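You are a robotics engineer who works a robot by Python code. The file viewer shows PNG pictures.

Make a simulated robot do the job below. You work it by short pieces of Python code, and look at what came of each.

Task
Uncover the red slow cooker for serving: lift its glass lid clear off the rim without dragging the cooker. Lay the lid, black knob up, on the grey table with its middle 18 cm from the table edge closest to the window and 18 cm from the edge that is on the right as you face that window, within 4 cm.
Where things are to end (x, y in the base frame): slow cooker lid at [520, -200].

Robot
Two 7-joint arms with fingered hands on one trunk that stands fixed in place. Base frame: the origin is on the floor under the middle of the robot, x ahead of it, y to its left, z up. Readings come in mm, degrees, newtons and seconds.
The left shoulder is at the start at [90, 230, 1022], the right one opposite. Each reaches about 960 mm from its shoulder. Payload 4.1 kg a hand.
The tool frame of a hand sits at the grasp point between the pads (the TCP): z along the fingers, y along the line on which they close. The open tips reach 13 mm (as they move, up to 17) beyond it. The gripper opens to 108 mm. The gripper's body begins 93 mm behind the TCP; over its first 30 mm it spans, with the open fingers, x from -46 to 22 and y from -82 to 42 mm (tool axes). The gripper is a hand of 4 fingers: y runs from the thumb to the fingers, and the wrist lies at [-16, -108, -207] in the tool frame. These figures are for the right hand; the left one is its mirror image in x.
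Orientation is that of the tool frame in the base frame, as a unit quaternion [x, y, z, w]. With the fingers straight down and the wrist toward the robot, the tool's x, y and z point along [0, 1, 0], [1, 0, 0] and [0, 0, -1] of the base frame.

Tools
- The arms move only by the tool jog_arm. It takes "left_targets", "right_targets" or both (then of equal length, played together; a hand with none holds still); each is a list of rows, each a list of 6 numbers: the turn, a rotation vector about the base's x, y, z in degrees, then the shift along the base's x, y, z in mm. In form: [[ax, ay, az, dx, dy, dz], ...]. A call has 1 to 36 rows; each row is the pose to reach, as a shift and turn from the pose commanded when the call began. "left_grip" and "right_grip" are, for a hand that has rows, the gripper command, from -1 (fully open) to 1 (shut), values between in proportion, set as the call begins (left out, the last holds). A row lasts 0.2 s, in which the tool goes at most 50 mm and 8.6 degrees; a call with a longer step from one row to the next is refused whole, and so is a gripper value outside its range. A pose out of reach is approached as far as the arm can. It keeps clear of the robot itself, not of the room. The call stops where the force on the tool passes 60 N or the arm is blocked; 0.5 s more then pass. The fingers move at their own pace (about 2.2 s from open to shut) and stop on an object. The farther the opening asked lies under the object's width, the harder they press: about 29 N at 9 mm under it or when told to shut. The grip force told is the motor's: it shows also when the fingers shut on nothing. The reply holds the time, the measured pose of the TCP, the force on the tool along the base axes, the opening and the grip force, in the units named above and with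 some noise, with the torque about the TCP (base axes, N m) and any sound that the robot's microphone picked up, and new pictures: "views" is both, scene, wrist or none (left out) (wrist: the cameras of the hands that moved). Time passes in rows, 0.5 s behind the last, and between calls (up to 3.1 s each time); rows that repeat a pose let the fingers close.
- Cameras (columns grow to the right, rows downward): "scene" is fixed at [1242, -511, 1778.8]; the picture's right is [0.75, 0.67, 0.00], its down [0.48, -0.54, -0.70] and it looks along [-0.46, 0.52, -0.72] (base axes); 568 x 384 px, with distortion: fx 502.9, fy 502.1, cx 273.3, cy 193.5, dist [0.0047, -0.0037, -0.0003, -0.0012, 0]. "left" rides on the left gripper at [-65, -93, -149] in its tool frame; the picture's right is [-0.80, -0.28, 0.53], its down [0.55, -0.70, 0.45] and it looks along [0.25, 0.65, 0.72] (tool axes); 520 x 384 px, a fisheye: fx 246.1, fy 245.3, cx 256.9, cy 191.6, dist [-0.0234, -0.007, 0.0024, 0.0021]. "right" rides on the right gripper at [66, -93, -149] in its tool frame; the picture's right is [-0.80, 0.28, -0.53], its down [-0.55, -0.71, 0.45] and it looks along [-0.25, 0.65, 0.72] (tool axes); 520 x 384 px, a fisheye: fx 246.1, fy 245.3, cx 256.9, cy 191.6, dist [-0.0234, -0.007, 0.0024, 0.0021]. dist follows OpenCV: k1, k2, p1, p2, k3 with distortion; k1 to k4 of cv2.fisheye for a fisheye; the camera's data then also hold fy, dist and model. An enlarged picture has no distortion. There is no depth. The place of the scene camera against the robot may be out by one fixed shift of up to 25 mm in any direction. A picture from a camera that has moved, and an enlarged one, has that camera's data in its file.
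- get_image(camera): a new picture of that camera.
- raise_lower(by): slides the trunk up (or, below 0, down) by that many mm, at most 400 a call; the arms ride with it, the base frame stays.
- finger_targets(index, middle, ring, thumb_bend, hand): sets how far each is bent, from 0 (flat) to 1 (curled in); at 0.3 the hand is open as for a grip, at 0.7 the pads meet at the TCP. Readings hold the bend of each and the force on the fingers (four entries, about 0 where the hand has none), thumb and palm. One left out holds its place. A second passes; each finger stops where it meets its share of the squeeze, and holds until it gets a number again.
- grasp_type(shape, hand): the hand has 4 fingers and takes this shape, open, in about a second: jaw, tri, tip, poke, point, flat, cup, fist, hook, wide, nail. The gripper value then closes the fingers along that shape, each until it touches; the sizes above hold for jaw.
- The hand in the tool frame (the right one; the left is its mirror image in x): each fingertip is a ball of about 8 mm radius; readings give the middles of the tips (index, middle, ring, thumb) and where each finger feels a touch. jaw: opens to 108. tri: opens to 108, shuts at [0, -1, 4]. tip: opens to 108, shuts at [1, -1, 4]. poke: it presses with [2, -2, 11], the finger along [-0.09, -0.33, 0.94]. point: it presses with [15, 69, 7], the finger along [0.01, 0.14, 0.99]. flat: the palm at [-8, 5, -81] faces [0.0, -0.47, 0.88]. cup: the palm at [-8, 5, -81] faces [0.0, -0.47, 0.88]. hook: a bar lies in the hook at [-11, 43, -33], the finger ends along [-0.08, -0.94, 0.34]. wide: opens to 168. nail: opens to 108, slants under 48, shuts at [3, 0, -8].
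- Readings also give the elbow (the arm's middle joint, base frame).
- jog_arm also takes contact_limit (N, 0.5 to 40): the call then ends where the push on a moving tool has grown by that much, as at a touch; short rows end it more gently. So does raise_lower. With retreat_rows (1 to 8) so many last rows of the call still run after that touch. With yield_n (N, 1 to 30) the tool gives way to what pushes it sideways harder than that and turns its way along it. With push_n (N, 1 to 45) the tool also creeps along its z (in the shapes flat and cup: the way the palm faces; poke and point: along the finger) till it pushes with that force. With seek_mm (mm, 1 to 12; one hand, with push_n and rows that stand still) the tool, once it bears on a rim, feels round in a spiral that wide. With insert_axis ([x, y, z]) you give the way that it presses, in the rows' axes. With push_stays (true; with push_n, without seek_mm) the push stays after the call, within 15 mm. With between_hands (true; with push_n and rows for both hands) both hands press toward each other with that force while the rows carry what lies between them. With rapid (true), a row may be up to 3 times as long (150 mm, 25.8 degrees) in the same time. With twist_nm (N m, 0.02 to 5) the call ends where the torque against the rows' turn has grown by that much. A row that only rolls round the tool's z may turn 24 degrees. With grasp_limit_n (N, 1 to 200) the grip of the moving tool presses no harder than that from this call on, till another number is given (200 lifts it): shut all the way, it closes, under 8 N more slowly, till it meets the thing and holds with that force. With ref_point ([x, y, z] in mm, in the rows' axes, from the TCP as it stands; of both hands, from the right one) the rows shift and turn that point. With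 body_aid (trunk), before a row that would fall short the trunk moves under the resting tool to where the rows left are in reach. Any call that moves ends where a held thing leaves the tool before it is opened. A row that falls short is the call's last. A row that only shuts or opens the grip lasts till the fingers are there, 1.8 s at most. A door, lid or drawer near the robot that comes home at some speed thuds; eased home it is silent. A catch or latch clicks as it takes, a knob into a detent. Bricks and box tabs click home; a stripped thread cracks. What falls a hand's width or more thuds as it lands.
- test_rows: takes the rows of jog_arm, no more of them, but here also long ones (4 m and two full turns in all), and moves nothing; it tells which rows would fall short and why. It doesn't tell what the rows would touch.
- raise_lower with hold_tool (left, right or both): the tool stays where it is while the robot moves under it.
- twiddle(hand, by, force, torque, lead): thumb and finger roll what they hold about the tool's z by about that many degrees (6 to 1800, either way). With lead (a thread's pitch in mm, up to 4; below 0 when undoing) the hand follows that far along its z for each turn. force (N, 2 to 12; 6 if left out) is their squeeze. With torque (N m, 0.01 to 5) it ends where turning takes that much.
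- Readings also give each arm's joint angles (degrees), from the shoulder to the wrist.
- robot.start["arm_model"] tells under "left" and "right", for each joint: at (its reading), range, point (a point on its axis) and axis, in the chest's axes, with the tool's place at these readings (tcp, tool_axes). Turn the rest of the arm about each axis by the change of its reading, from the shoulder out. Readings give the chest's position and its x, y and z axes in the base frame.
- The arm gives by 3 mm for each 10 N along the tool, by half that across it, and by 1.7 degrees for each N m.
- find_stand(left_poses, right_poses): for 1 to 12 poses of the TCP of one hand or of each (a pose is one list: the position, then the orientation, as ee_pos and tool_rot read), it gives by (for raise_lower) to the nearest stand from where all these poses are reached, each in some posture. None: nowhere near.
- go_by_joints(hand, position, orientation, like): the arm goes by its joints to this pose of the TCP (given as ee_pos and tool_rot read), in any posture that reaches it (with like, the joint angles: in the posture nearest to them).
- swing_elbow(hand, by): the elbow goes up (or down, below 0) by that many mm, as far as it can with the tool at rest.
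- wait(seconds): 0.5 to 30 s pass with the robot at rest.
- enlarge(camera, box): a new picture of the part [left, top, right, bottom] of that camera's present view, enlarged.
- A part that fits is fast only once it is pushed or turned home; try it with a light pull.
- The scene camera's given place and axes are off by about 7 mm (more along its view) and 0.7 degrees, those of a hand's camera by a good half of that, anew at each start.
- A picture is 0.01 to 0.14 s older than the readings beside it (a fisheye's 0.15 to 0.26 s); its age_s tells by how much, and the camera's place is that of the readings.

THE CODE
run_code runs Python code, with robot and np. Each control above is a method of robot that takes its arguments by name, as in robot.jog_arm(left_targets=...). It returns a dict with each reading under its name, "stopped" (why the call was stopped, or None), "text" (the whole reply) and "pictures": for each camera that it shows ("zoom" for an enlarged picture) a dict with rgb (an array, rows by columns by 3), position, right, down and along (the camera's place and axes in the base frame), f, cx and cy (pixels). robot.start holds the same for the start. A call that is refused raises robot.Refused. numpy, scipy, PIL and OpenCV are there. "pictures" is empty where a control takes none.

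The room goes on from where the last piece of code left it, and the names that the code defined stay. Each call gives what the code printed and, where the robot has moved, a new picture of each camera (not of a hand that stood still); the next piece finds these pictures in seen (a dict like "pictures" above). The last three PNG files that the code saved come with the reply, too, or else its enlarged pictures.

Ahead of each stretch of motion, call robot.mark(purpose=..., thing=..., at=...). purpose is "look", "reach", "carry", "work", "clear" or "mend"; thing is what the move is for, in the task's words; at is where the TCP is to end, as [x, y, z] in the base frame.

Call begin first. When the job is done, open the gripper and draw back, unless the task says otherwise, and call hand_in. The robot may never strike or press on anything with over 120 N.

Request:
begin()

```text
The code runs in /workdir/runs/start0.
time_s: 0.0
left_ee_pos: [574.0, 137.7, 1195.2]
left_tool_rot: [0.706, 0.708, 0.0, -0.001]
left_contact_force: [-0.1, -0.6, 0.6]
left_wrist_torque: [0.01, -0.04, 0.03]
left_opening: 107.5
left_grip_force: 0.0
left_shape: jaw
left_bend: [0.3, 0.3, 0.3, 0.3]
left_finger forces: [0.0, 0.1, 0.1, 0.0, 0.0, 0.0]
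left_fingertips: [[-8.8, 61.1, 4.1], [10.1, 61.4, 4.2], [28.4, 62.6, -0.4], [7.1, -61.0, 2.1]]
left_joint angles: [111.5, 57.8, -50.7, 82.0, -96.2, 107.3, -132.2]
left_elbow: [369.2, 411.7, 1216.4]
right_ee_pos: [522.2, -383.4, 1225.0]
right_tool_rot: [0.708, 0.707, 0.0, -0.001]
right_contact_force: [1.0, 0.2, 0.1]
right_wrist_torque: [-0.03, 0.01, 0.03]
right_opening: 107.6
right_grip_force: 0.0
right_shape: jaw
right_bend: [0.3, 0.3, 0.3, 0.3]
right_finger forces: [0.0, 0.1, 0.0, 0.1, 0.0, 0.0]
right_fingertips: [[8.3, 60.8, 3.9], [-10.3, 62.2, 4.0], [-28.0, 61.8, 0.4], [-6.9, -60.7, 1.9]]
right_joint angles: [96.9, 80.0, -30.2, 78.9, -96.7, 114.9, -159.4]
right_elbow: [278.5, -537.9, 1160.8]
trunk travel left (down, up): [-500.0, 440.0]
chest position: [4.3, -0.4, 992.4]
chest axes: [[1.0, -0.0004, -0.0038], [0.0004, 1.0, 0.0009], [0.0038, -0.0009, 1.0]]
at 0 s; pictures: scene, right, left
```

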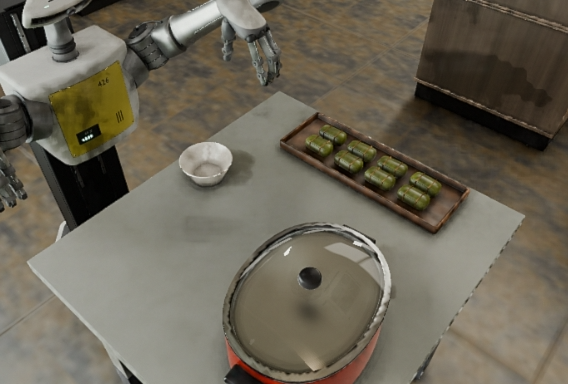

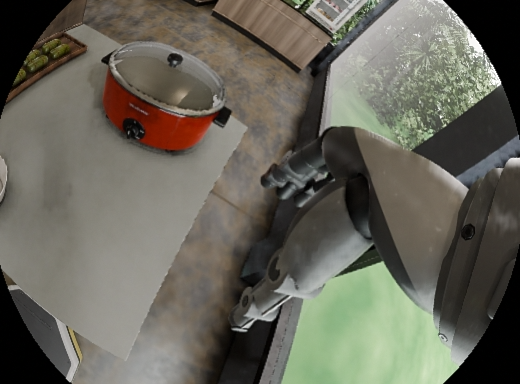

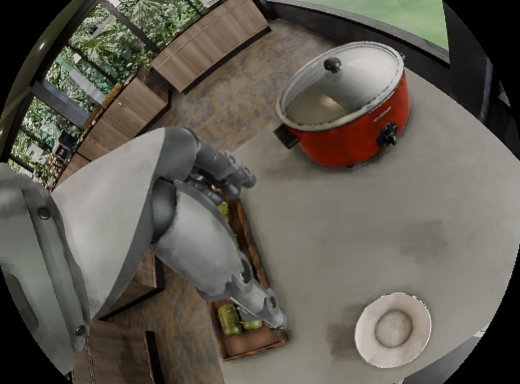

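```python
import numpy as np, cv2
from PIL import Image
S=robot.start
print(S.keys())
for k,p in S['pictures'].items():
    print(k,{a:(b if a!='rgb' else b.shape) for a,b in p.items()})
print(S['arm_model'])
z=robot.enlarge(camera='scene',box=[200,200,420,384])
print({a:(b if a!='rgb' else b.shape) for a,b in z['pictures']['zoom'].items()})
z1=robot.enlarge(camera='right',box=[85,25,255,175])
z2=robot.enlarge(camera='left',box=[260,25,430,185])
```

```text
dict_keys(['stopped', 'text', 'time_s', 'left_ee_pos', 'left_tool_rot', 'left_contact_force', 'left_wrist_torque', 'left_opening', 'left_grip_force', 'left_shape', 'left_bend', 'left_finger forces', 'left_fingertips', 'left_joint angles', 'left_elbow', 'right_ee_pos', 'right_tool_rot', 'right_contact_force', 'right_wrist_torque', 'right_opening', 'right_grip_force', 'right_shape', 'right_bend', 'right_finger forces', 'right_fingertips', 'right_joint angles', 'right_elbow', 'trunk travel left (down, up)', 'chest position', 'chest axes', 'pictures', 'arm_model'])
scene {'position': array([1242. , -511. , 1778.8]), 'right': array([0.7466, 0.6653, 0.    ]), 'down': array([ 0.4778, -0.5362, -0.6959]), 'along': array([-0.463 ,  0.5195, -0.7181]), 'f': 502.9, 'cx': 273.3, 'cy': 193.5, 'fy': 502.1, 'dist': array([ 0.0047, -0.0037, -0.0003, -0.0012,  0.    ]), 'model': 'radial', 'age_s': 0.081, 'rgb': (384, 568, 3)}
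right {'position': array([ 428.7, -318.4, 1372.5]), 'right': array([ 0.2839, -0.798 ,  0.5316]), 'down': array([-0.7061, -0.5491, -0.4471]), 'along': array([ 0.6487, -0.2484, -0.7194]), 'f': 246.1, 'cx': 256.9, 'cy': 191.6, 'fy': 245.3, 'dist': array([-0.0234, -0.007 ,  0.0024,  0.0021]), 'model': 'fisheye', 'age_s': 0.213, 'rgb': (384, 520, 3)}
left {'position': array([ 480.4,   72.9, 1343.8]), 'right': array([-0.284 , -0.7963, -0.5342]), 'down': array([-0.7039,  0.5514, -0.4477]), 'along': array([ 0.651 ,  0.2489, -0.7172]), 'f': 246.1, 'cx': 256.9, 'cy': 191.6, 'fy': 245.3, 'dist': array([-0.0234, -0.007 ,  0.0024,  0.0021]), 'model': 'fisheye', 'age_s': 0.245, 'rgb': (384, 520, 3)}
{'left': {'at': [111.55, 57.83, -50.68, 82.04, -96.18, 107.29, -132.22], 'range': [[-66.0, 170.0], [-23.0, 147.0], [-147.0, 147.0], [2.0, 144.0], [-164.0, 164.0], [-115.0, 115.0], [-172.0, 172.0]], 'point': [[66.2, 166.5, 0.4], [86.3, 231.4, 28.8], [167.2, 293.4, 81.8], [363.3, 413.3, 223.2], [419.0, 359.0, 301.3], [454.5, 156.6, 412.6], [487.9, 156.5, 368.9]], 'axis': [[0.0011, -0.9556, -0.2947], [-0.3706, -0.2741, 0.8874], [-0.704, -0.5403, -0.4609], [0.6706, -0.292, -0.6819], [-0.3292, 0.7067, -0.6263], [0.5888, 0.6721, 0.449], [-0.6071, 0.0009, 0.7947]], 'slides': [False, False, False, False, False, False, False], 'tcp': [564.1, 140.1, 206.4], 'tool_axes': [[0.0004, 1.0, -0.0009], [1.0, -0.0004, 0.0066], [0.0066, -0.0009, -1.0]]}, 'right': {'at': [96.86, 80.04, -30.2, 78.9, -96.7, 114.93, -159.4], 'range': [[-66.0, 170.0], [-23.0, 147.0], [-147.0, 147.0], [2.0, 144.0], [-164.0, 164.0], [-115.0, 115.0], [-172.0, 172.0]], 'point': [[66.2, -164.8, 0.7], [87.7, -231.2, 24.1], [139.6, -326.9, 60.6], [271.4, -534.9, 171.0], [327.5, -529.9, 265.8], [403.3, -397.2, 442.6], [436.7, -397.2, 398.9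]], 'axis': [[-0.0011, -0.9551, 0.2964], [0.1231, -0.2942, -0.9478], [0.4518, -0.8337, 0.3175], [-0.8256, -0.2558, 0.503], [0.4188, 0.3197, 0.8499], [-0.2794, 0.9359, -0.2144], [0.607, -0.0008, -0.7947]], 'slides': [False, False, False, False, False, False, False], 'tcp': [512.9, -381.2, 236.3], 'tool_axes': [[0.0002, 1.0, -0.0009], [1.0, -0.0002, 0.0066], [0.0066, -0.0009, -1.0]]}}
{'position': array([1242. , -511. , 1778.8]), 'right': array([0.7466, 0.6653, 0.    ]), 'down': array([ 0.4778, -0.5362, -0.6959]), 'along': array([-0.463 ,  0.5195, -0.7181]), 'f': 1044.3, 'cx': 207.5, 'cy': -13.6, 'age_s': 0.081, 'rgb': (383, 568, 3)}
at 0 s; pictures: 002_zoom.png, 003_zoom.png, 004_zoom.png
```

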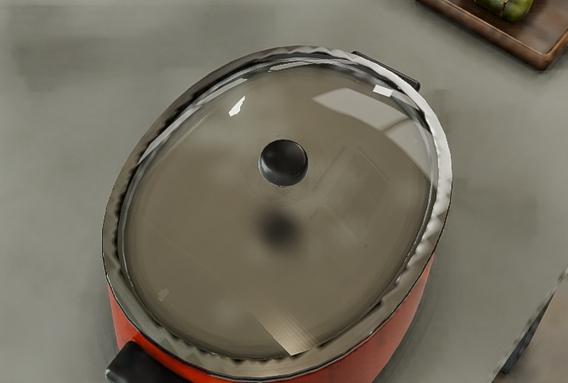

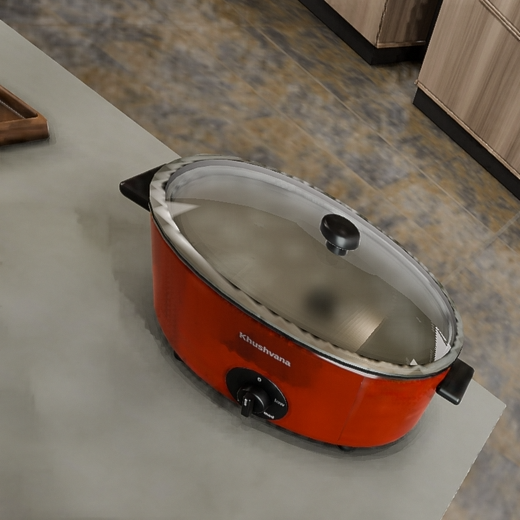

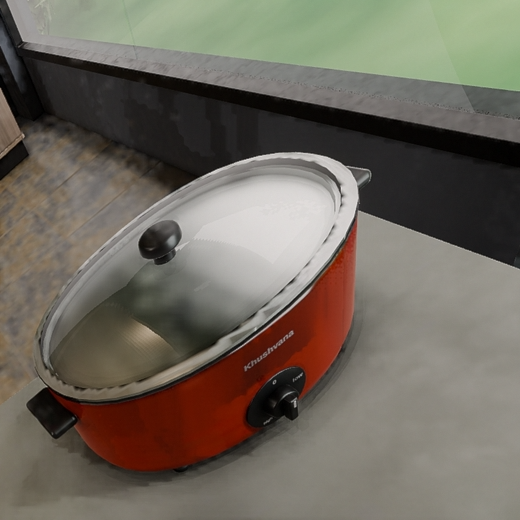

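```python
Z={}
Z['s0']=z['pictures']['zoom'];Z['r0']=z1['pictures']['zoom'];Z['l0']=z2['pictures']['zoom']
Z['s']=robot.enlarge(camera='scene',box=[275,253,345,303])['pictures']['zoom']
Z['r']=robot.enlarge(camera='right',box=[150,38,200,86])['pictures']['zoom']
Z['l']=robot.enlarge(camera='left',box=[308,42,358,90])['pictures']['zoom']
for k in Z: print(k,{a:(b if a!='rgb' else b.shape) for a,b in Z[k].items()})
```

```text
s0 {'position': array([1242. , -511. , 1778.8]), 'right': array([0.7466, 0.6653, 0.    ]), 'down': array([ 0.4778, -0.5362, -0.6959]), 'along': array([-0.463 ,  0.5195, -0.7181]), 'f': 1044.3, 'cx': 207.5, 'cy': -13.6, 'age_s': 0.081, 'rgb': (383, 568, 3)}
r0 {'position': array([ 428.7, -318.4, 1372.5]), 'right': array([ 0.2839, -0.798 ,  0.5316]), 'down': array([-0.7061, -0.5491, -0.4471]), 'along': array([ 0.6487, -0.2484, -0.7194]), 'f': 468.7, 'cx': 523.4, 'cy': 530.2, 'age_s': 0.213, 'rgb': (520, 520, 3)}
l0 {'position': array([ 480.4,   72.9, 1343.8]), 'right': array([-0.284 , -0.7963, -0.5342]), 'down': array([-0.7039,  0.5514, -0.4477]), 'along': array([ 0.651 ,  0.2489, -0.7172]), 'f': 465.2, 'cx': -5.9, 'cy': 520.0, 'age_s': 0.245, 'rgb': (520, 520, 3)}
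s {'position': array([1242. , -511. , 1778.8]), 'right': array([0.7466, 0.6653, 0.    ]), 'down': array([ 0.4778, -0.5362, -0.6959]), 'along': array([-0.463 ,  0.5195, -0.7181]), 'f': 3841.3, 'cx': 3.2, 'cy': -455.4, 'age_s': 0.081, 'rgb': (383, 568, 3)}
r {'position': array([ 428.7, -318.4, 1372.5]), 'right': array([ 0.2839, -0.798 ,  0.5316]), 'down': array([-0.7061, -0.5491, -0.4471]), 'along': array([ 0.6487, -0.2484, -0.7194]), 'f': 1566.4, 'cx': 895.2, 'cy': 1258.7, 'age_s': 0.213, 'rgb': (520, 520, 3)}
l {'position': array([ 480.4,   72.9, 1343.8]), 'right': array([-0.284 , -0.7963, -0.5342]), 'down': array([-0.7039,  0.5514, -0.4477]), 'along': array([ 0.651 ,  0.2489, -0.7172]), 'f': 1638.6, 'cx': -348.0, 'cy': 1256.4, 'age_s': 0.245, 'rgb': (520, 520, 3)}
at 0 s; pictures: 005_zoom.png, 006_zoom.png, 007_zoom.png
```

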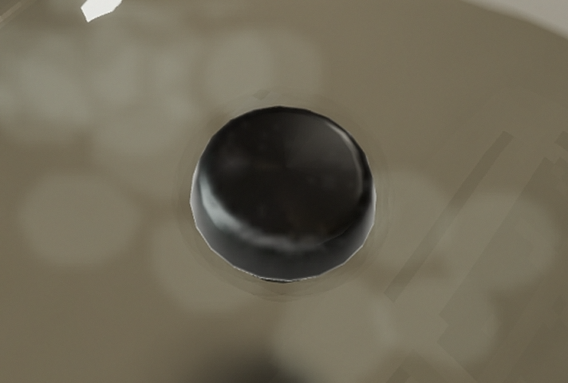

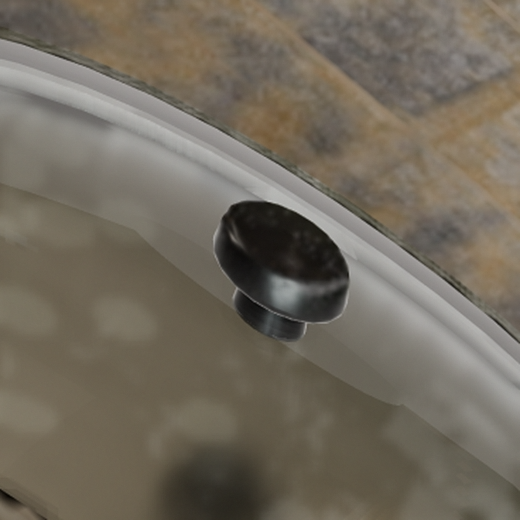

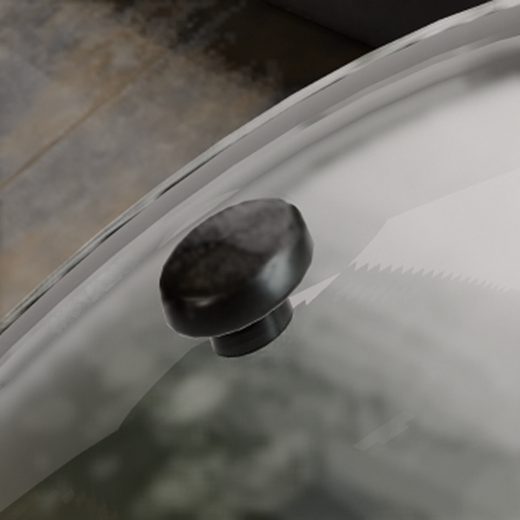

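```python
def ray(p,u,v):
    f=p['f'];fy=p.get('fy',f)
    m=p.get('model')
    if m=='fisheye':
        K=np.array([[f,0,p['cx']],[0,fy,p['cy']],[0,0,1.]])
        x,y=cv2.fisheye.undistortPoints(np.array([[[u,v]]],float),K,np.array(p['dist'],float))[0,0]
    elif m=='radial':
        K=np.array([[f,0,p['cx']],[0,fy,p['cy']],[0,0,1.]])
        x,y=cv2.undistortPoints(np.array([[[u,v]]],float),K,np.array(p['dist'],float))[0,0]
    else:
        x,y=(u-p['cx'])/f,(v-p['cy'])/fy
    d=p['right']*x+p['down']*y+p['along']
    return np.array(p['position'],float),d/np.linalg.norm(d)
def proj(p,X):
    X=np.atleast_2d(np.array(X,float))-p['position']
    c=np.stack([X@p['right'],X@p['down'],X@p['along']],1)
    f=p['f'];fy=p.get('fy',f);m=p.get('model')
    K=np.array([[f,0,p['cx']],[0,fy,p['cy']],[0,0,1.]])
    if m=='fisheye':
        r=np.hypot(c[:,0],c[:,1]);th=np.arctan2(r,c[:,2]);k=p['dist']
        td=th*(1+k[0]*th**2+k[1]*th**4+k[2]*th**6+k[3]*th**8)
        return np.stack([f*td*c[:,0]/r+p['cx'],fy*td*c[:,1]/r+p['cy']],1)
    d=np.array(p['dist'],float) if m=='radial' else np.zeros(5)
    return cv2.projectPoints(c,np.zeros(3),np.zeros(3),K,d)[0][:,0]
def tri(rs):
    A=np.zeros((3,3));b=np.zeros(3)
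    for o,d in rs:
        M=np.eye(3)-np.outer(d,d);A+=M;b+=M@o
    X=np.linalg.solve(A,b)
    return X,[round(float(np.linalg.norm(np.cross(X-o,d))),1) for o,d in rs]
def onz(p,u,v,z):
    o,d=ray(p,u,v);return o+d*(z-o[2])/d[2]
P=S['pictures']
rs=[ray(Z['s'],283,172),ray(Z['r'],286,242),ray(Z['l'],232,247)]
print('knob top',tri(rs),tri(rs[1:]),tri(rs[:2]),tri([rs[0],rs[2]]))
rs=[ray(Z['s'],283,193),ray(Z['r'],281,262),ray(Z['l'],237,268)]
print('knob mid',tri(rs),tri(rs[1:]))
K0=tri(rs)[0]
for k,w in (('s',185),('r',145),('l',165)):
    print(k,w*((K0-Z[k]['position'])@Z[k]['along'])/Z[k]['f'])
for k in P: Image.fromarray(P[k]['rgb']).resize((P[k]['rgb'].shape[1]*2,768),Image.LANCZOS).save(f'big_{k}.png')
```

```text
knob top (array([ 948.56374689,  -97.86254162, 1045.15863217]), [9.8, 4.7, 6.1]) (array([ 943.34183064, -102.65796826, 1045.64493234]), [1.3, 1.3]) (array([ 950.93096426,  -93.38406704, 1042.4828689 ]), [6.6, 6.6]) (array([ 948.74896192,  -96.6808629 , 1048.30811762]), [7.7, 7.7])
knob mid (array([ 949.25184475,  -97.87481852, 1037.74935233]), [9.6, 4.9, 5.9]) (array([ 944.08045015, -102.56985146, 1038.32376715]), [1.6, 1.6])
s 42.492707828971355
r 48.48050029940088
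l 48.55710778306047
at 0 s; pictures: big_scene.png, big_right.png, big_left.png
```

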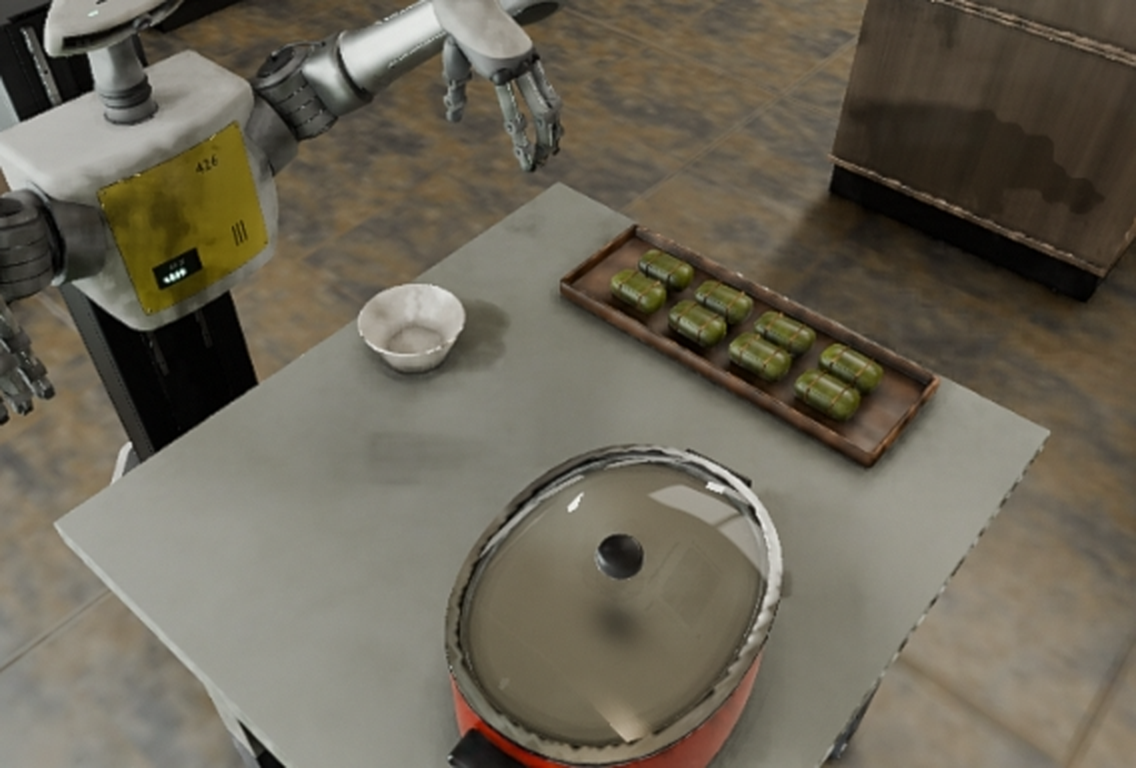

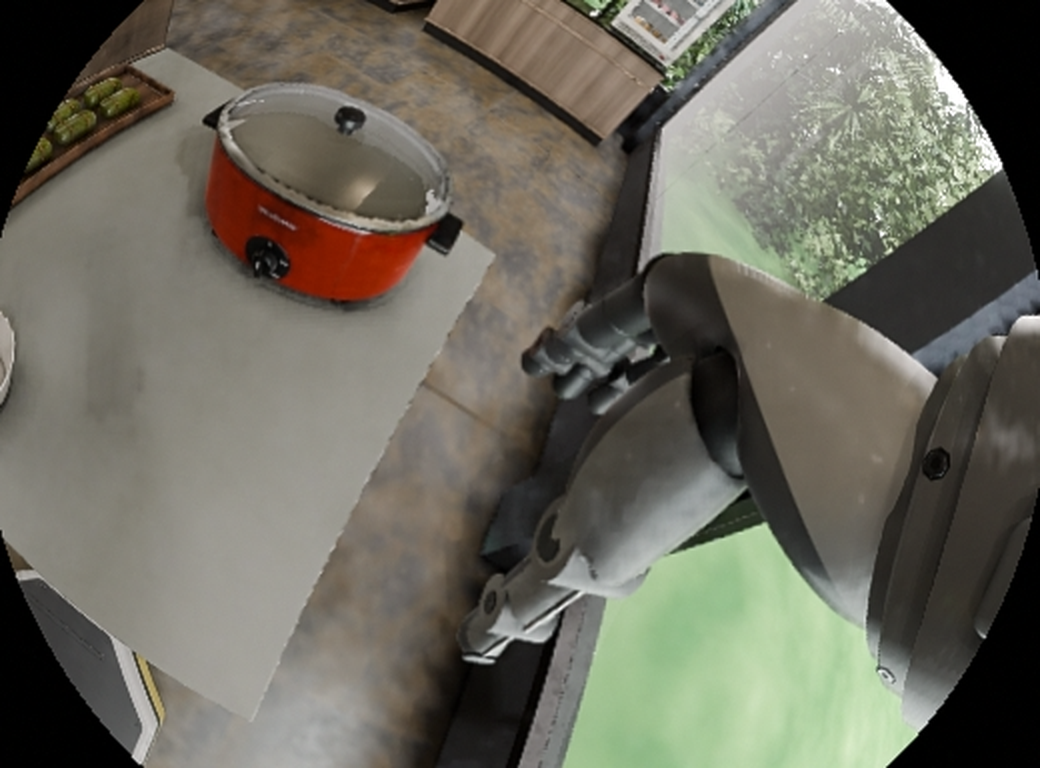

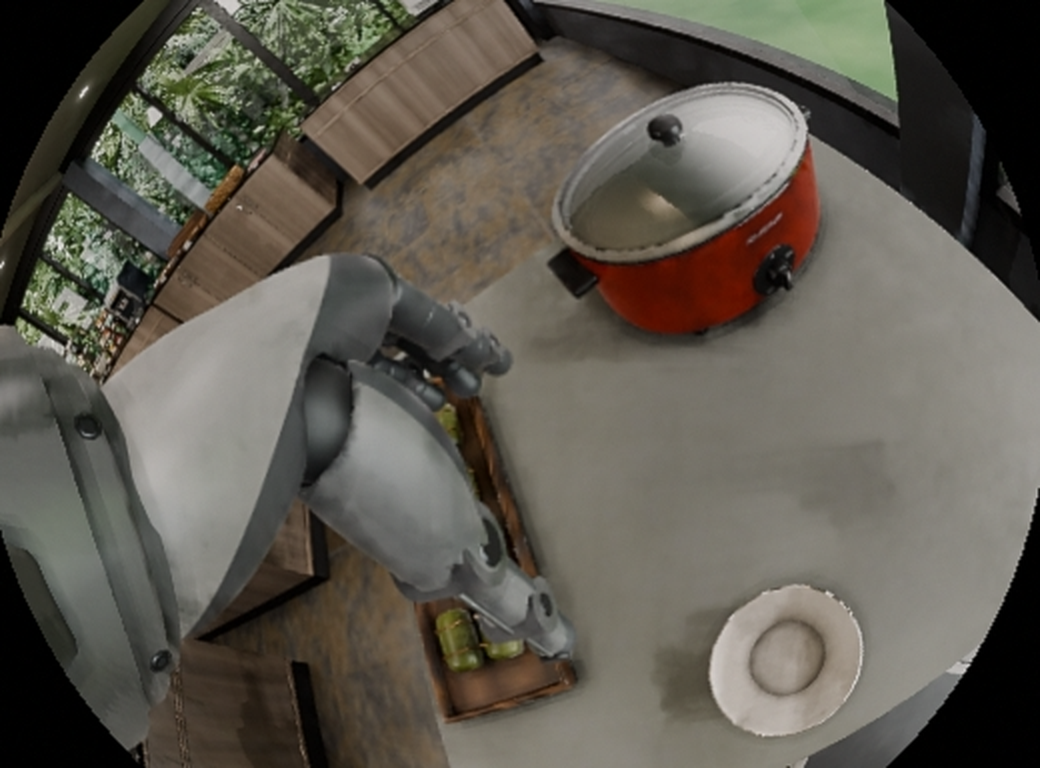

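```python
h=lambda u,v:((u-0.5)/2,(v-0.5)/2)
print('near right',tri([ray(P['scene'],*h(55,523)),ray(P['right'],*h(252,720))]))
print('far left',tri([ray(P['scene'],*h(1050,432)),ray(P['right'],*h(168,48))]))
for zz in (780,800,820,840):
    print(zz,[onz(P['scene'],*h(*q),zz).round()[:2] for q in [(55,523),(559,182),(1050,432)]],[onz(P['right'],*h(*q),zz).round()[:2] for q in [(252,720),(495,257),(168,48)]],[onz(P['left'],*h(*q),zz).round()[:2] for q in [(900,200),(1030,310),(900,720),(1020,560),(520,265)]])
# dial
print('dial',tri([ray(Z['r0'],246,402),ray(Z['l0'],294,405)]))
print('K',tri([ray(Z['r0'],242,335),ray(Z['l0'],247,367)]),tri([ray(Z['r0'],289,364),ray(Z['l0'],292,334)]))
print('stem base',tri([ray(Z['r'],268,318),ray(Z['l'],253,332)]))
```

```text
near right (array([ 343.98972775, -374.18004523,  826.99874911]), [7.6, 7.6])
far left (array([1158.17588659,  523.72089094,  831.19118392]), [9.3, 9.3])
780 [array([ 303., -360.]), array([285., 594.]), array([1151.,  594.])] [array([ 334., -387.]), array([1213., -386.]), array([1219.,  585.])] [array([ 853., -413.]), array([ 586., -422.]), array([313.,  21.]), array([ 374., -182.]), array([1236.,  168.])]
800 [array([ 322., -363.]), array([304., 572.]), array([1153.,  572.])] [array([ 337., -385.]), array([1187., -384.]), array([1192.,  555.])] [array([ 840., -396.]), array([ 583., -405.]), array([319.,  23.]), array([ 378., -173.]), array([1209.,  164.])]
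820 [array([ 341., -366.]), array([323., 550.]), array([1155.,  550.])] [array([ 340., -382.]), array([1160., -381.]), array([1166.,  524.])] [array([ 827., -379.]), array([ 579., -387.]), array([325.,  24.]), array([ 382., -164.]), array([1183.,  161.])]
840 [array([ 360., -369.]), array([342., 528.]), array([1157.,  528.])] [array([ 343., -380.]), array([1134., -379.]), array([1139.,  494.])] [array([ 814., -362.]), array([ 575., -370.]), array([331.,  26.]), array([ 386., -155.]), array([1156.,  158.])]
dial (array([ 787.84809597, -119.27892179,  887.42079266]), [0.5, 0.5])
K (array([809.32196132, -92.43924429, 953.75680654]), [0.9, 0.9]) (array([ 815.37635092, -142.08160615,  950.59565952]), [0.2, 0.2])
stem base (array([ 946.50736701, -102.31140141, 1015.87410485]), [1.4, 1.4])
at 0 s; pictures: none, as the robot has not moved
```

```python
Z['r1']=robot.enlarge(camera='right',box=[100,35,235,135])['pictures']['zoom']
Z['l1']=robot.enlarge(camera='left',box=[270,35,412,140])['pictures']['zoom']
for k in ('r1','l1','s0'):
    im=Z[k]['rgb'];Image.fromarray(im).resize((im.shape[1]*2,im.shape[0]*2),Image.LANCZOS).save(f'b_{k}.png')
```

```text
at 0 s; pictures: b_r1.png, b_l1.png, b_s0.png
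```

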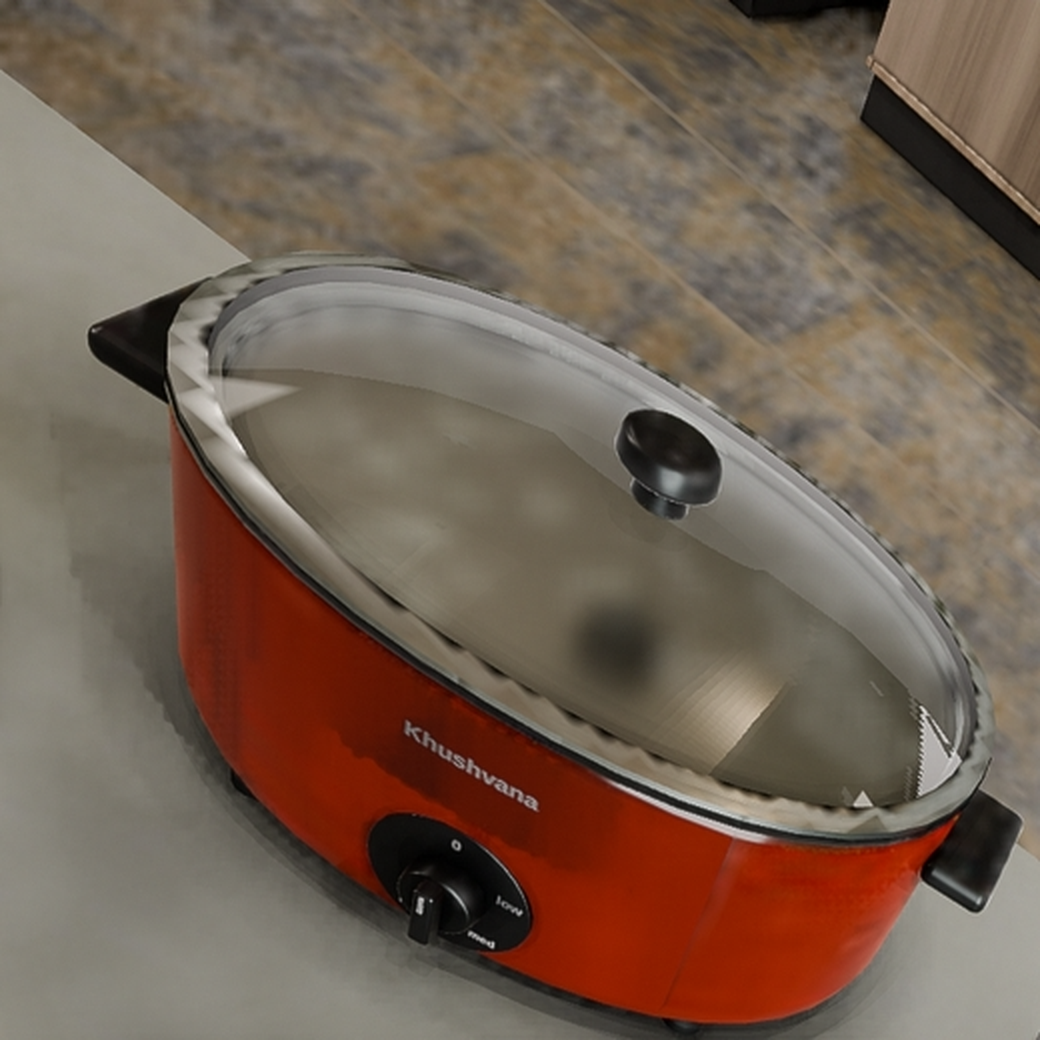

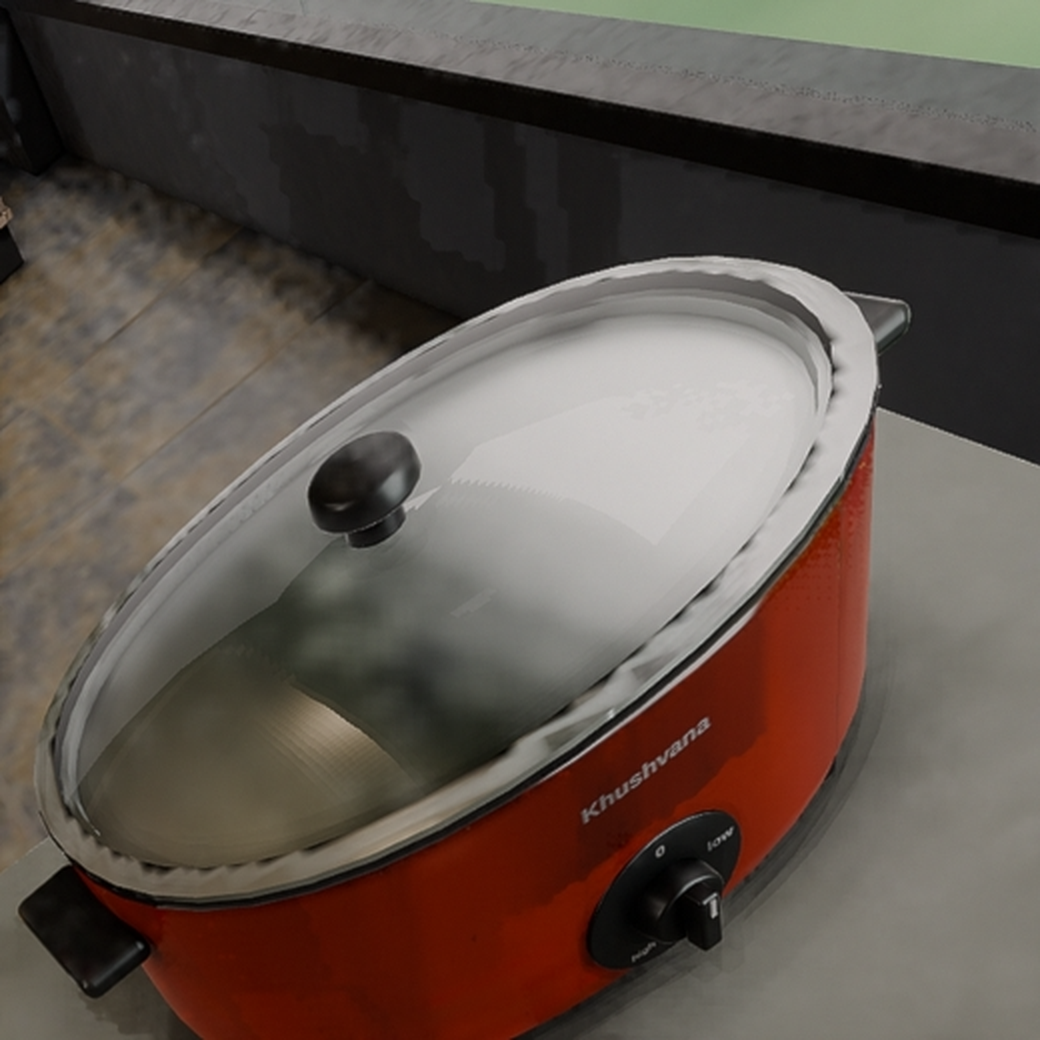

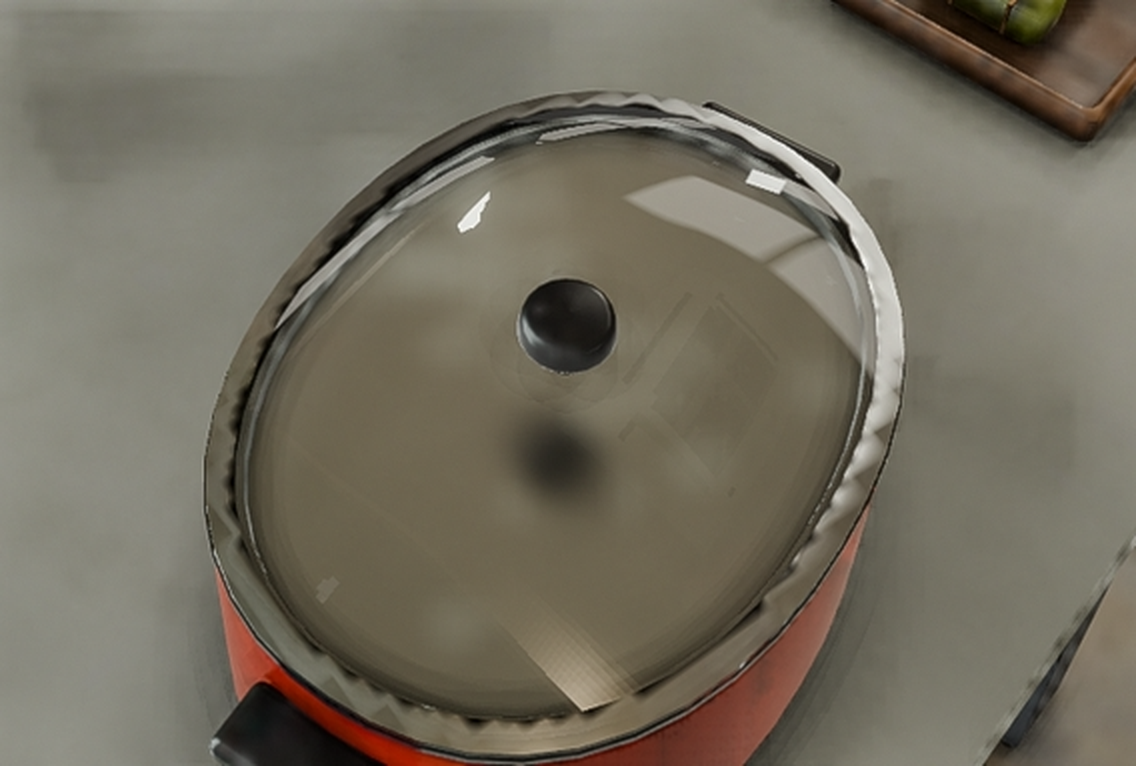

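```python
from scipy.optimize import least_squares
pts={'r1':[(168,340),(200,285),(260,258),(330,251),(420,265),(520,298),(640,355),(740,420),(850,505),(930,590),(985,675),(995,740),(970,795),(920,828),(850,838),(760,825),(640,785),(520,725),(400,645),(300,565),(215,475),(172,400)],
'l1':[(35,770),(55,700),(110,605),(200,510),(300,425),(420,345),(540,290),(640,262),(730,257),(810,272),(860,308),(879,370),(865,435),(815,520),(740,605),(640,695),(540,770),(420,840),(300,885),(200,900),(120,888),(60,845)],
's0':[(205,490),(220,390),(275,285),(350,200),(440,135),(530,100),(610,91),(700,105),(790,148),(860,215),(900,300),(900,400),(870,495),(810,595),(740,670),(650,728),(550,757),(450,748),(350,710),(270,645),(220,565)]}
def res(x,keys,sh=False):
    cx,cy,zz,a,b,t=x[:6];out=[]
    for k in keys:
        for q in pts[k]:
            p=dict(Z[k])
            if k=='s0' and sh: p['position']=p['position']+np.array([x[6],x[7],0])
            X=onz(p,*h(*q),zz)[:2]-[cx,cy]
            u=X@[np.cos(t),np.sin(t)];v=X@[-np.sin(t),np.cos(t)]
            out.append((np.hypot(u/a,v/b)-1)*160)
    return out
r=least_squares(res,[945,-102,985,140,190,0],args=(['r1','l1'],));print(r.x,np.std(r.fun))
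r=least_squares(res,[945,-102,985,140,190,0,0,0],args=(['r1','l1','s0'],True));print(r.x,np.std(r.fun))
# knob model fit
kp={'r':[(214,245),(220,218),(237,202),(262,200),(295,210),(325,232),(346,260),(350,290),(343,313),(325,323),(300,321),(265,308),(235,285),(218,262)],
    'l':[(160,290),(164,268),(185,238),(215,214),(250,201),(280,198),(298,207),(313,245),(308,272),(285,300),(250,325),(215,337),(185,338),(167,320)]}
for k in kp:
    print(k,[onz(Z[k],*q,1037).round() for q in kp[k]])
from scipy.spatial.transform import Rotation as R
Rr=R.from_quat(S['right_tool_rot']);p0=np.array(S['right_ee_pos'])
Rdown=R.from_matrix(np.array([[0,1,0],[1,0,0],[0,0,-1.]]).T)
for yaw in (0,10,20,30,45,-20):
  Rg=R.from_euler('z',yaw,degrees=True)*Rdown
  rv=(Rg*Rr.inv()).as_rotvec(degrees=True)
  rows=[list(rv)+list(np.array(q)-p0) for q in ([945,-102,1120],[945,-102,1030],[945,-102,1100],[520,-200,1100],[520,-200,870])]
  print(yaw,robot.test_rows(right_targets=rows)['text'])
```

```text
[ 9.47351599e+02 -1.03293033e+02  9.91871743e+02  1.42450985e+02
  1.78488797e+02  1.17641045e-01] 3.201760211784385
[ 9.46460005e+02 -1.03350124e+02  9.92471549e+02  1.41469868e+02
  1.78433187e+02  1.25772380e-01 -3.85623002e+00 -1.77612338e+01] 2.935865344751856
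r [array([ 927.,  -88., 1037.]), array([ 941.,  -81., 1037.]), array([ 955.,  -79., 1037.]), array([ 965.,  -82., 1037.]), array([ 973.,  -90., 1037.]), array([ 974., -101., 1037.]), array([ 969., -112., 1037.]), array([ 956., -121., 1037.]), array([ 942., -126., 1037.]), array([ 931., -126., 1037.]), array([ 923., -122., 1037.]), array([ 917., -113., 1037.]), array([ 917., -102., 1037.]), array([ 921.,  -93., 1037.])]
l [array([ 965.,  -87., 1037.]), array([ 973.,  -93., 1037.]), array([ 979., -104., 1037.]), array([ 979., -114., 1037.]), array([ 973., -122., 1037.]), array([ 964., -127., 1037.]), array([ 954., -127., 1037.]), array([ 934., -120., 1037.]), array([ 925., -113., 1037.]), array([ 921., -103., 1037.]), array([ 922.,  -93., 1037.]), array([ 928.,  -85., 1037.]), array([ 937.,  -80., 1037.]), array([ 950.,  -81., 1037.])]
0 right hand would fall short: row 1, 2, 3, 4 (row 1: joint 7 at its end (1 is at the shoulder); short by 152.0 mm and 0.0 degrees; another posture of the arm reaches the last pose; with body_aid the robot looks for a place from which the rows are in reach)
right fingertips at the last pose, as now bent (base frame): [[580.0, -190.0, 867.0], [581.0, -209.0, 867.0], [581.0, -227.0, 871.0], [458.0, -206.0, 869.0]]
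10 right hand would fall short: row 1, 2, 3, 4 (row 1: joint 7 at its end (1 is at the shoulder); short by 196.0 mm and 4.0 degrees; another posture of the arm reaches the last pose; with body_aid the robot looks for a place from which the rows are in reach)
right fingertips at the last pose, as now bent (base frame): [[577.0, -179.0, 867.0], [582.0, -198.0, 867.0], [585.0, -216.0, 871.0], [460.0, -216.0, 868.0]]
20 right hand would fall short: row 1, 2, 3, 4 (row 1: joint 7 at its end (1 is at the shoulder); short by 245.0 mm and 10.0 degrees; another posture of the arm reaches the last pose; with body_aid the robot looks for a place from which the rows are in reach)
right fingertips at the last pose, as now bent (base frame): [[573.0, -169.0, 867.0], [580.0, -187.0, 867.0], [587.0, -204.0, 871.0], [464.0, -226.0, 869.0]]
30 right hand would fall short: row 1, 2, 3, 4 (row 1: joint 7 at its end (1 is at the shoulder); short by 294.0 mm and 17.0 degrees; another posture of the arm reaches the last pose; with body_aid the robot looks for a place from which the rows are in reach)
right fingertips at the last pose, as now bent (base frame): [[567.0, -160.0, 867.0], [577.0, -176.0, 867.0], [586.0, -192.0, 871.0], [469.0, -235.0, 869.0]]
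45 right hand would fall short: row 1, 2, 3, 4 (row 1: joint 7 at its end (1 is at the shoulder); short by 347.0 mm and 31.0 degrees; another posture of the arm reaches the last pose; with body_aid the robot looks for a place from which the rows are in reach)
right fingertips at the last pose, as now bent (base frame): [[555.0, -149.0, 867.0], [570.0, -162.0, 867.0], [582.0, -175.0, 871.0], [481.0, -247.0, 868.0]]
-20 right hand would fall short: row 1, 2, 3, 4 (row 1: joint 4 at its end (1 is at the shoulder); short by 140.0 mm and 6.0 degrees; another posture of the arm reaches the last pose; with body_aid the robot looks for a place from which the rows are in reach)
right fingertips at the last pose, as now bent (base frame): [[579.0, -211.0, 867.0], [574.0, -229.0, 867.0], [567.0, -246.0, 871.0], [459.0, -185.0, 868.0]]
at 0 s; pictures: scene
```

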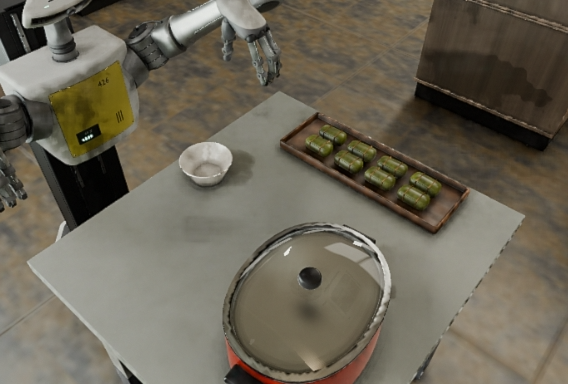

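```python
AM=S['arm_model']['right']
at=np.array(AM['at']);rng=np.array(AM['range']);PT=np.array(AM['point']);AX=np.array(AM['axis']);AX/=np.linalg.norm(AX,axis=1)[:,None]
C0=np.array(S['chest position']);CA=np.array(S['chest axes']).T
T0=np.array(AM['tool_axes']).T
def fk(q,dz=0,full=False):
    Rm=np.eye(3);t=np.zeros(3);js=[]
    for i in range(7):
        js.append(C0+[0,0,dz]+CA@(Rm@PT[i]+t))
        Ri=R.from_rotvec(AX[i]*np.radians(q[i]-at[i])).as_matrix()
        t=Rm@(PT[i]-Ri@PT[i])+t;Rm=Rm@Ri
    p=C0+[0,0,dz]+CA@(Rm@np.array(AM['tcp'])+t)
    if full: return p,CA@Rm@T0,np.array(js)
    return p,CA@Rm@T0
p,Rm,js=fk(at,full=True);print(p,p0,js.round())
print('wrist in tool',Rm.T@(js[5]-p))
for e in (2,5,10,15,20,30,40):
    q=at.copy();q[3]=e;js=fk(q,full=True)[2];print(e,np.linalg.norm(js[5]-js[1]).round(1))
def ori(yaw,a,b):
    # a: fingers side up (lean about tool x), b: lean about closing line, index up for b>0
    return R.from_euler('z',yaw,degrees=True)*R.from_euler('y',-a,degrees=True)*R.from_euler('x',b,degrees=True)*Rdown
print(ori(0,10,0).as_matrix().round(2),ori(0,0,10).as_matrix().round(2))
# knob shape fit with silhouettes
def circ(c,r,z,n=60):
    t=np.linspace(0,2*np.pi,n);return np.stack([c[0]+r*np.cos(t),c[1]+r*np.sin(t),np.full(n,z)],1)
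def fitc(d,x0):
    def f(x):
        return [np.linalg.norm(onz(Z[k],*q,x[2])[:2]-x[:2])-x[3] for k in d for q in d[k]]
    r=least_squares(f,x0);return r.x.round(1),np.std(r.fun).round(2)
print('head lower',fitc({'r':[(214,250),(222,270),(238,288),(265,308),(300,321),(325,323),(343,313)],'l':[(163,312),(172,330),(188,338),(215,337),(250,325),(285,300),(308,272),(313,250)]},[945,-102,1030,22]))
print('head top',fitc({'r':[(228,210),(240,201),(262,200),(295,210),(325,232),(346,260),(228,230),(255,260),(290,279),(325,283)],'l':[(164,268),(185,238),(215,214),(250,201),(280,198),(298,210),(290,245),(255,280),(215,298),(175,297)]},[945,-102,1045,22]))
print('stem base',fitc({'r':[(233,303),(240,318),(258,332),(280,340),(298,340),(305,333)],'l':[(213,350),(222,357),(240,356),(265,346),(285,329),(293,312)]},[945,-102,1015,12]))
```

```text
[ 517.94546 -382.01783 1226.4079 ] [ 522.2 -383.4 1225. ] [[  70. -165.  993.]
 [  92. -232. 1016.]
 [ 144. -327. 1052.]
 [ 276. -536. 1162.]
 [ 333. -531. 1256.]
 [ 409. -398. 1433.]
 [ 442. -398. 1389.]]
wrist in tool [ -16.20692018 -108.23667096 -207.01205261]
2 715.7
5 715.0
10 712.7
15 709.0
20 704.0
30 690.0
40 670.8
[[ 0.    0.98  0.17]
 [ 1.    0.    0.  ]
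 [ 0.    0.17 -0.98]] [[ 0.    1.    0.  ]
 [ 0.98  0.    0.17]
 [ 0.17  0.   -0.98]]
head lower (array([ 947.2, -102.9, 1032.2,   21.6]), np.float64(1.78))
head top (array([ 945.1, -103.2, 1044.7,   19.5]), np.float64(1.67))
stem base (array([ 946.5, -102.9, 1016.8,   11.7]), np.float64(1.87))
at 0 s; pictures: none, as the robot has not moved
```

```python
OFF=p0-fk(at)[0]
def ik(pos,Rg,dz,q0,marg=4,w=0.02,emin=10):
    lo=rng[:,0]+marg;hi=rng[:,1]-marg;lo[3]=emin
    Rg=Rg.as_matrix()
    def f(q):
        p,Rm=fk(q,dz)
        return np.r_[p+OFF-pos,R.from_matrix(Rm@Rg.T).as_rotvec(degrees=True)*5,(q-q0)*w]
    r=least_squares(f,np.clip(q0,lo+.01,hi-.01),bounds=(lo,hi))
    return r.x,np.linalg.norm(r.fun[:3]),np.linalg.norm(r.fun[3:6])/5
KN=np.array([946.,-103,1030])
tips=np.array([[9,29,4],[-10,29,4],[-28,29,0],[-2,-29,2.5]])
for a,b in ((12,0),(15,0),(18,0),(12,10),(14,10),(10,15),(12,15),(8,20),(10,20),(5,25),(8,25),(0,30),(3,30),(12,-20),(8,-30)):
    wv=ori(0,a,b).apply([-16.2,-108.2,-207])
    yaw=8.6-np.degrees(np.arctan2(-wv[1],-wv[0]))
    Rg=ori(yaw,a,b);W=KN+Rg.apply([-16.2,-108.2,-207])
    dz=W[2]-1016
    q,e1,e2=ik(KN,Rg,dz,at)
    print(a,b,'yaw',round(yaw),'dz',round(dz),'d',round(np.hypot(W[0]-96,W[1]+232)),q.round(),round(e1,1),round(e2,1),'tip z',Rg.apply(tips)[:,2].round(1))
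```

```text
12 0 yaw 2 dz 194 d 710 [  87.   19.  -45.   16. -126.   47. -168.] 0.1 0.0 tip z [ 2.1  2.1  6.  -8.5]
15 0 yaw 3 dz 186 d 701 [  85.   23.  -47.   25. -129.   47. -162.] 0.0 0.0 tip z [ 3.6  3.6  7.5 -9.9]
18 0 yaw 3 dz 177 d 692 [  83.   25.  -47.   32. -132.   47. -158.] 0.0 0.0 tip z [  5.2   5.2   9.  -11.3]
12 10 yaw -11 dz 188 d 703 [  85.   22.  -47.   23. -131.   49. -147.] 0.0 0.0 tip z [ 3.7  0.5  1.3 -8.8]
14 10 yaw -10 dz 183 d 698 [  84.   24.  -47.   28. -133.   49. -145.] 0.0 0.0 tip z [ 4.7  1.5  2.3 -9.7]
10 15 yaw -18 dz 188 d 703 [  85.   22.  -46.   24. -132.   51. -138.] 0.0 0.0 tip z [ 3.5 -1.3 -2.1 -7.9]
12 15 yaw -17 dz 183 d 698 [  84.   24.  -46.   28. -134.   51. -137.] 0.0 0.0 tip z [ 4.5 -0.3 -1.1 -8.9]
8 20 yaw -24 dz 186 d 701 [  85.   23.  -46.   26. -133.   52. -129.] 0.0 0.0 tip z [ 3.4 -3.1 -5.4 -7. ]
10 20 yaw -23 dz 181 d 696 [  84.   24.  -46.   29. -135.   52. -128.] 0.0 0.0 tip z [ 4.4 -2.  -4.4 -8. ]
5 25 yaw -31 dz 185 d 699 [  85.   23.  -46.   27. -135.   54. -120.] 0.0 0.0 tip z [ 2.7 -5.3 -9.3 -5.6]
8 25 yaw -29 dz 178 d 693 [  83.   25.  -45.   32. -137.   54. -119.] 0.0 0.0 tip z [ 4.2 -3.7 -7.7 -7.1]
0 30 yaw -39 dz 185 d 700 [  85.   23.  -45.   27. -135.   56. -110.] 0.0 0.0 tip z [  1.   -8.5 -14.   -3.2]
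3 30 yaw -37 dz 179 d 694 [  83.   24.  -45.   31. -137.   56. -110.] 0.0 0.0 tip z [  2.6  -6.9 -12.5  -4.7]
12 -20 yaw 29 dz 187 d 702 [  98.   30. -105.   39.  -90.   29. -168.] 19.0 4.9 tip z [-0.7  5.7 15.4 -7.7]
8 -30 yaw 42 dz 184 d 699 [ 104.   30. -120.   46.  -90.   20. -168.] 27.3 7.9 tip z [-3.9  5.6 17.9 -5.2]
at 0 s; pictures: none, as the robot has not moved
```

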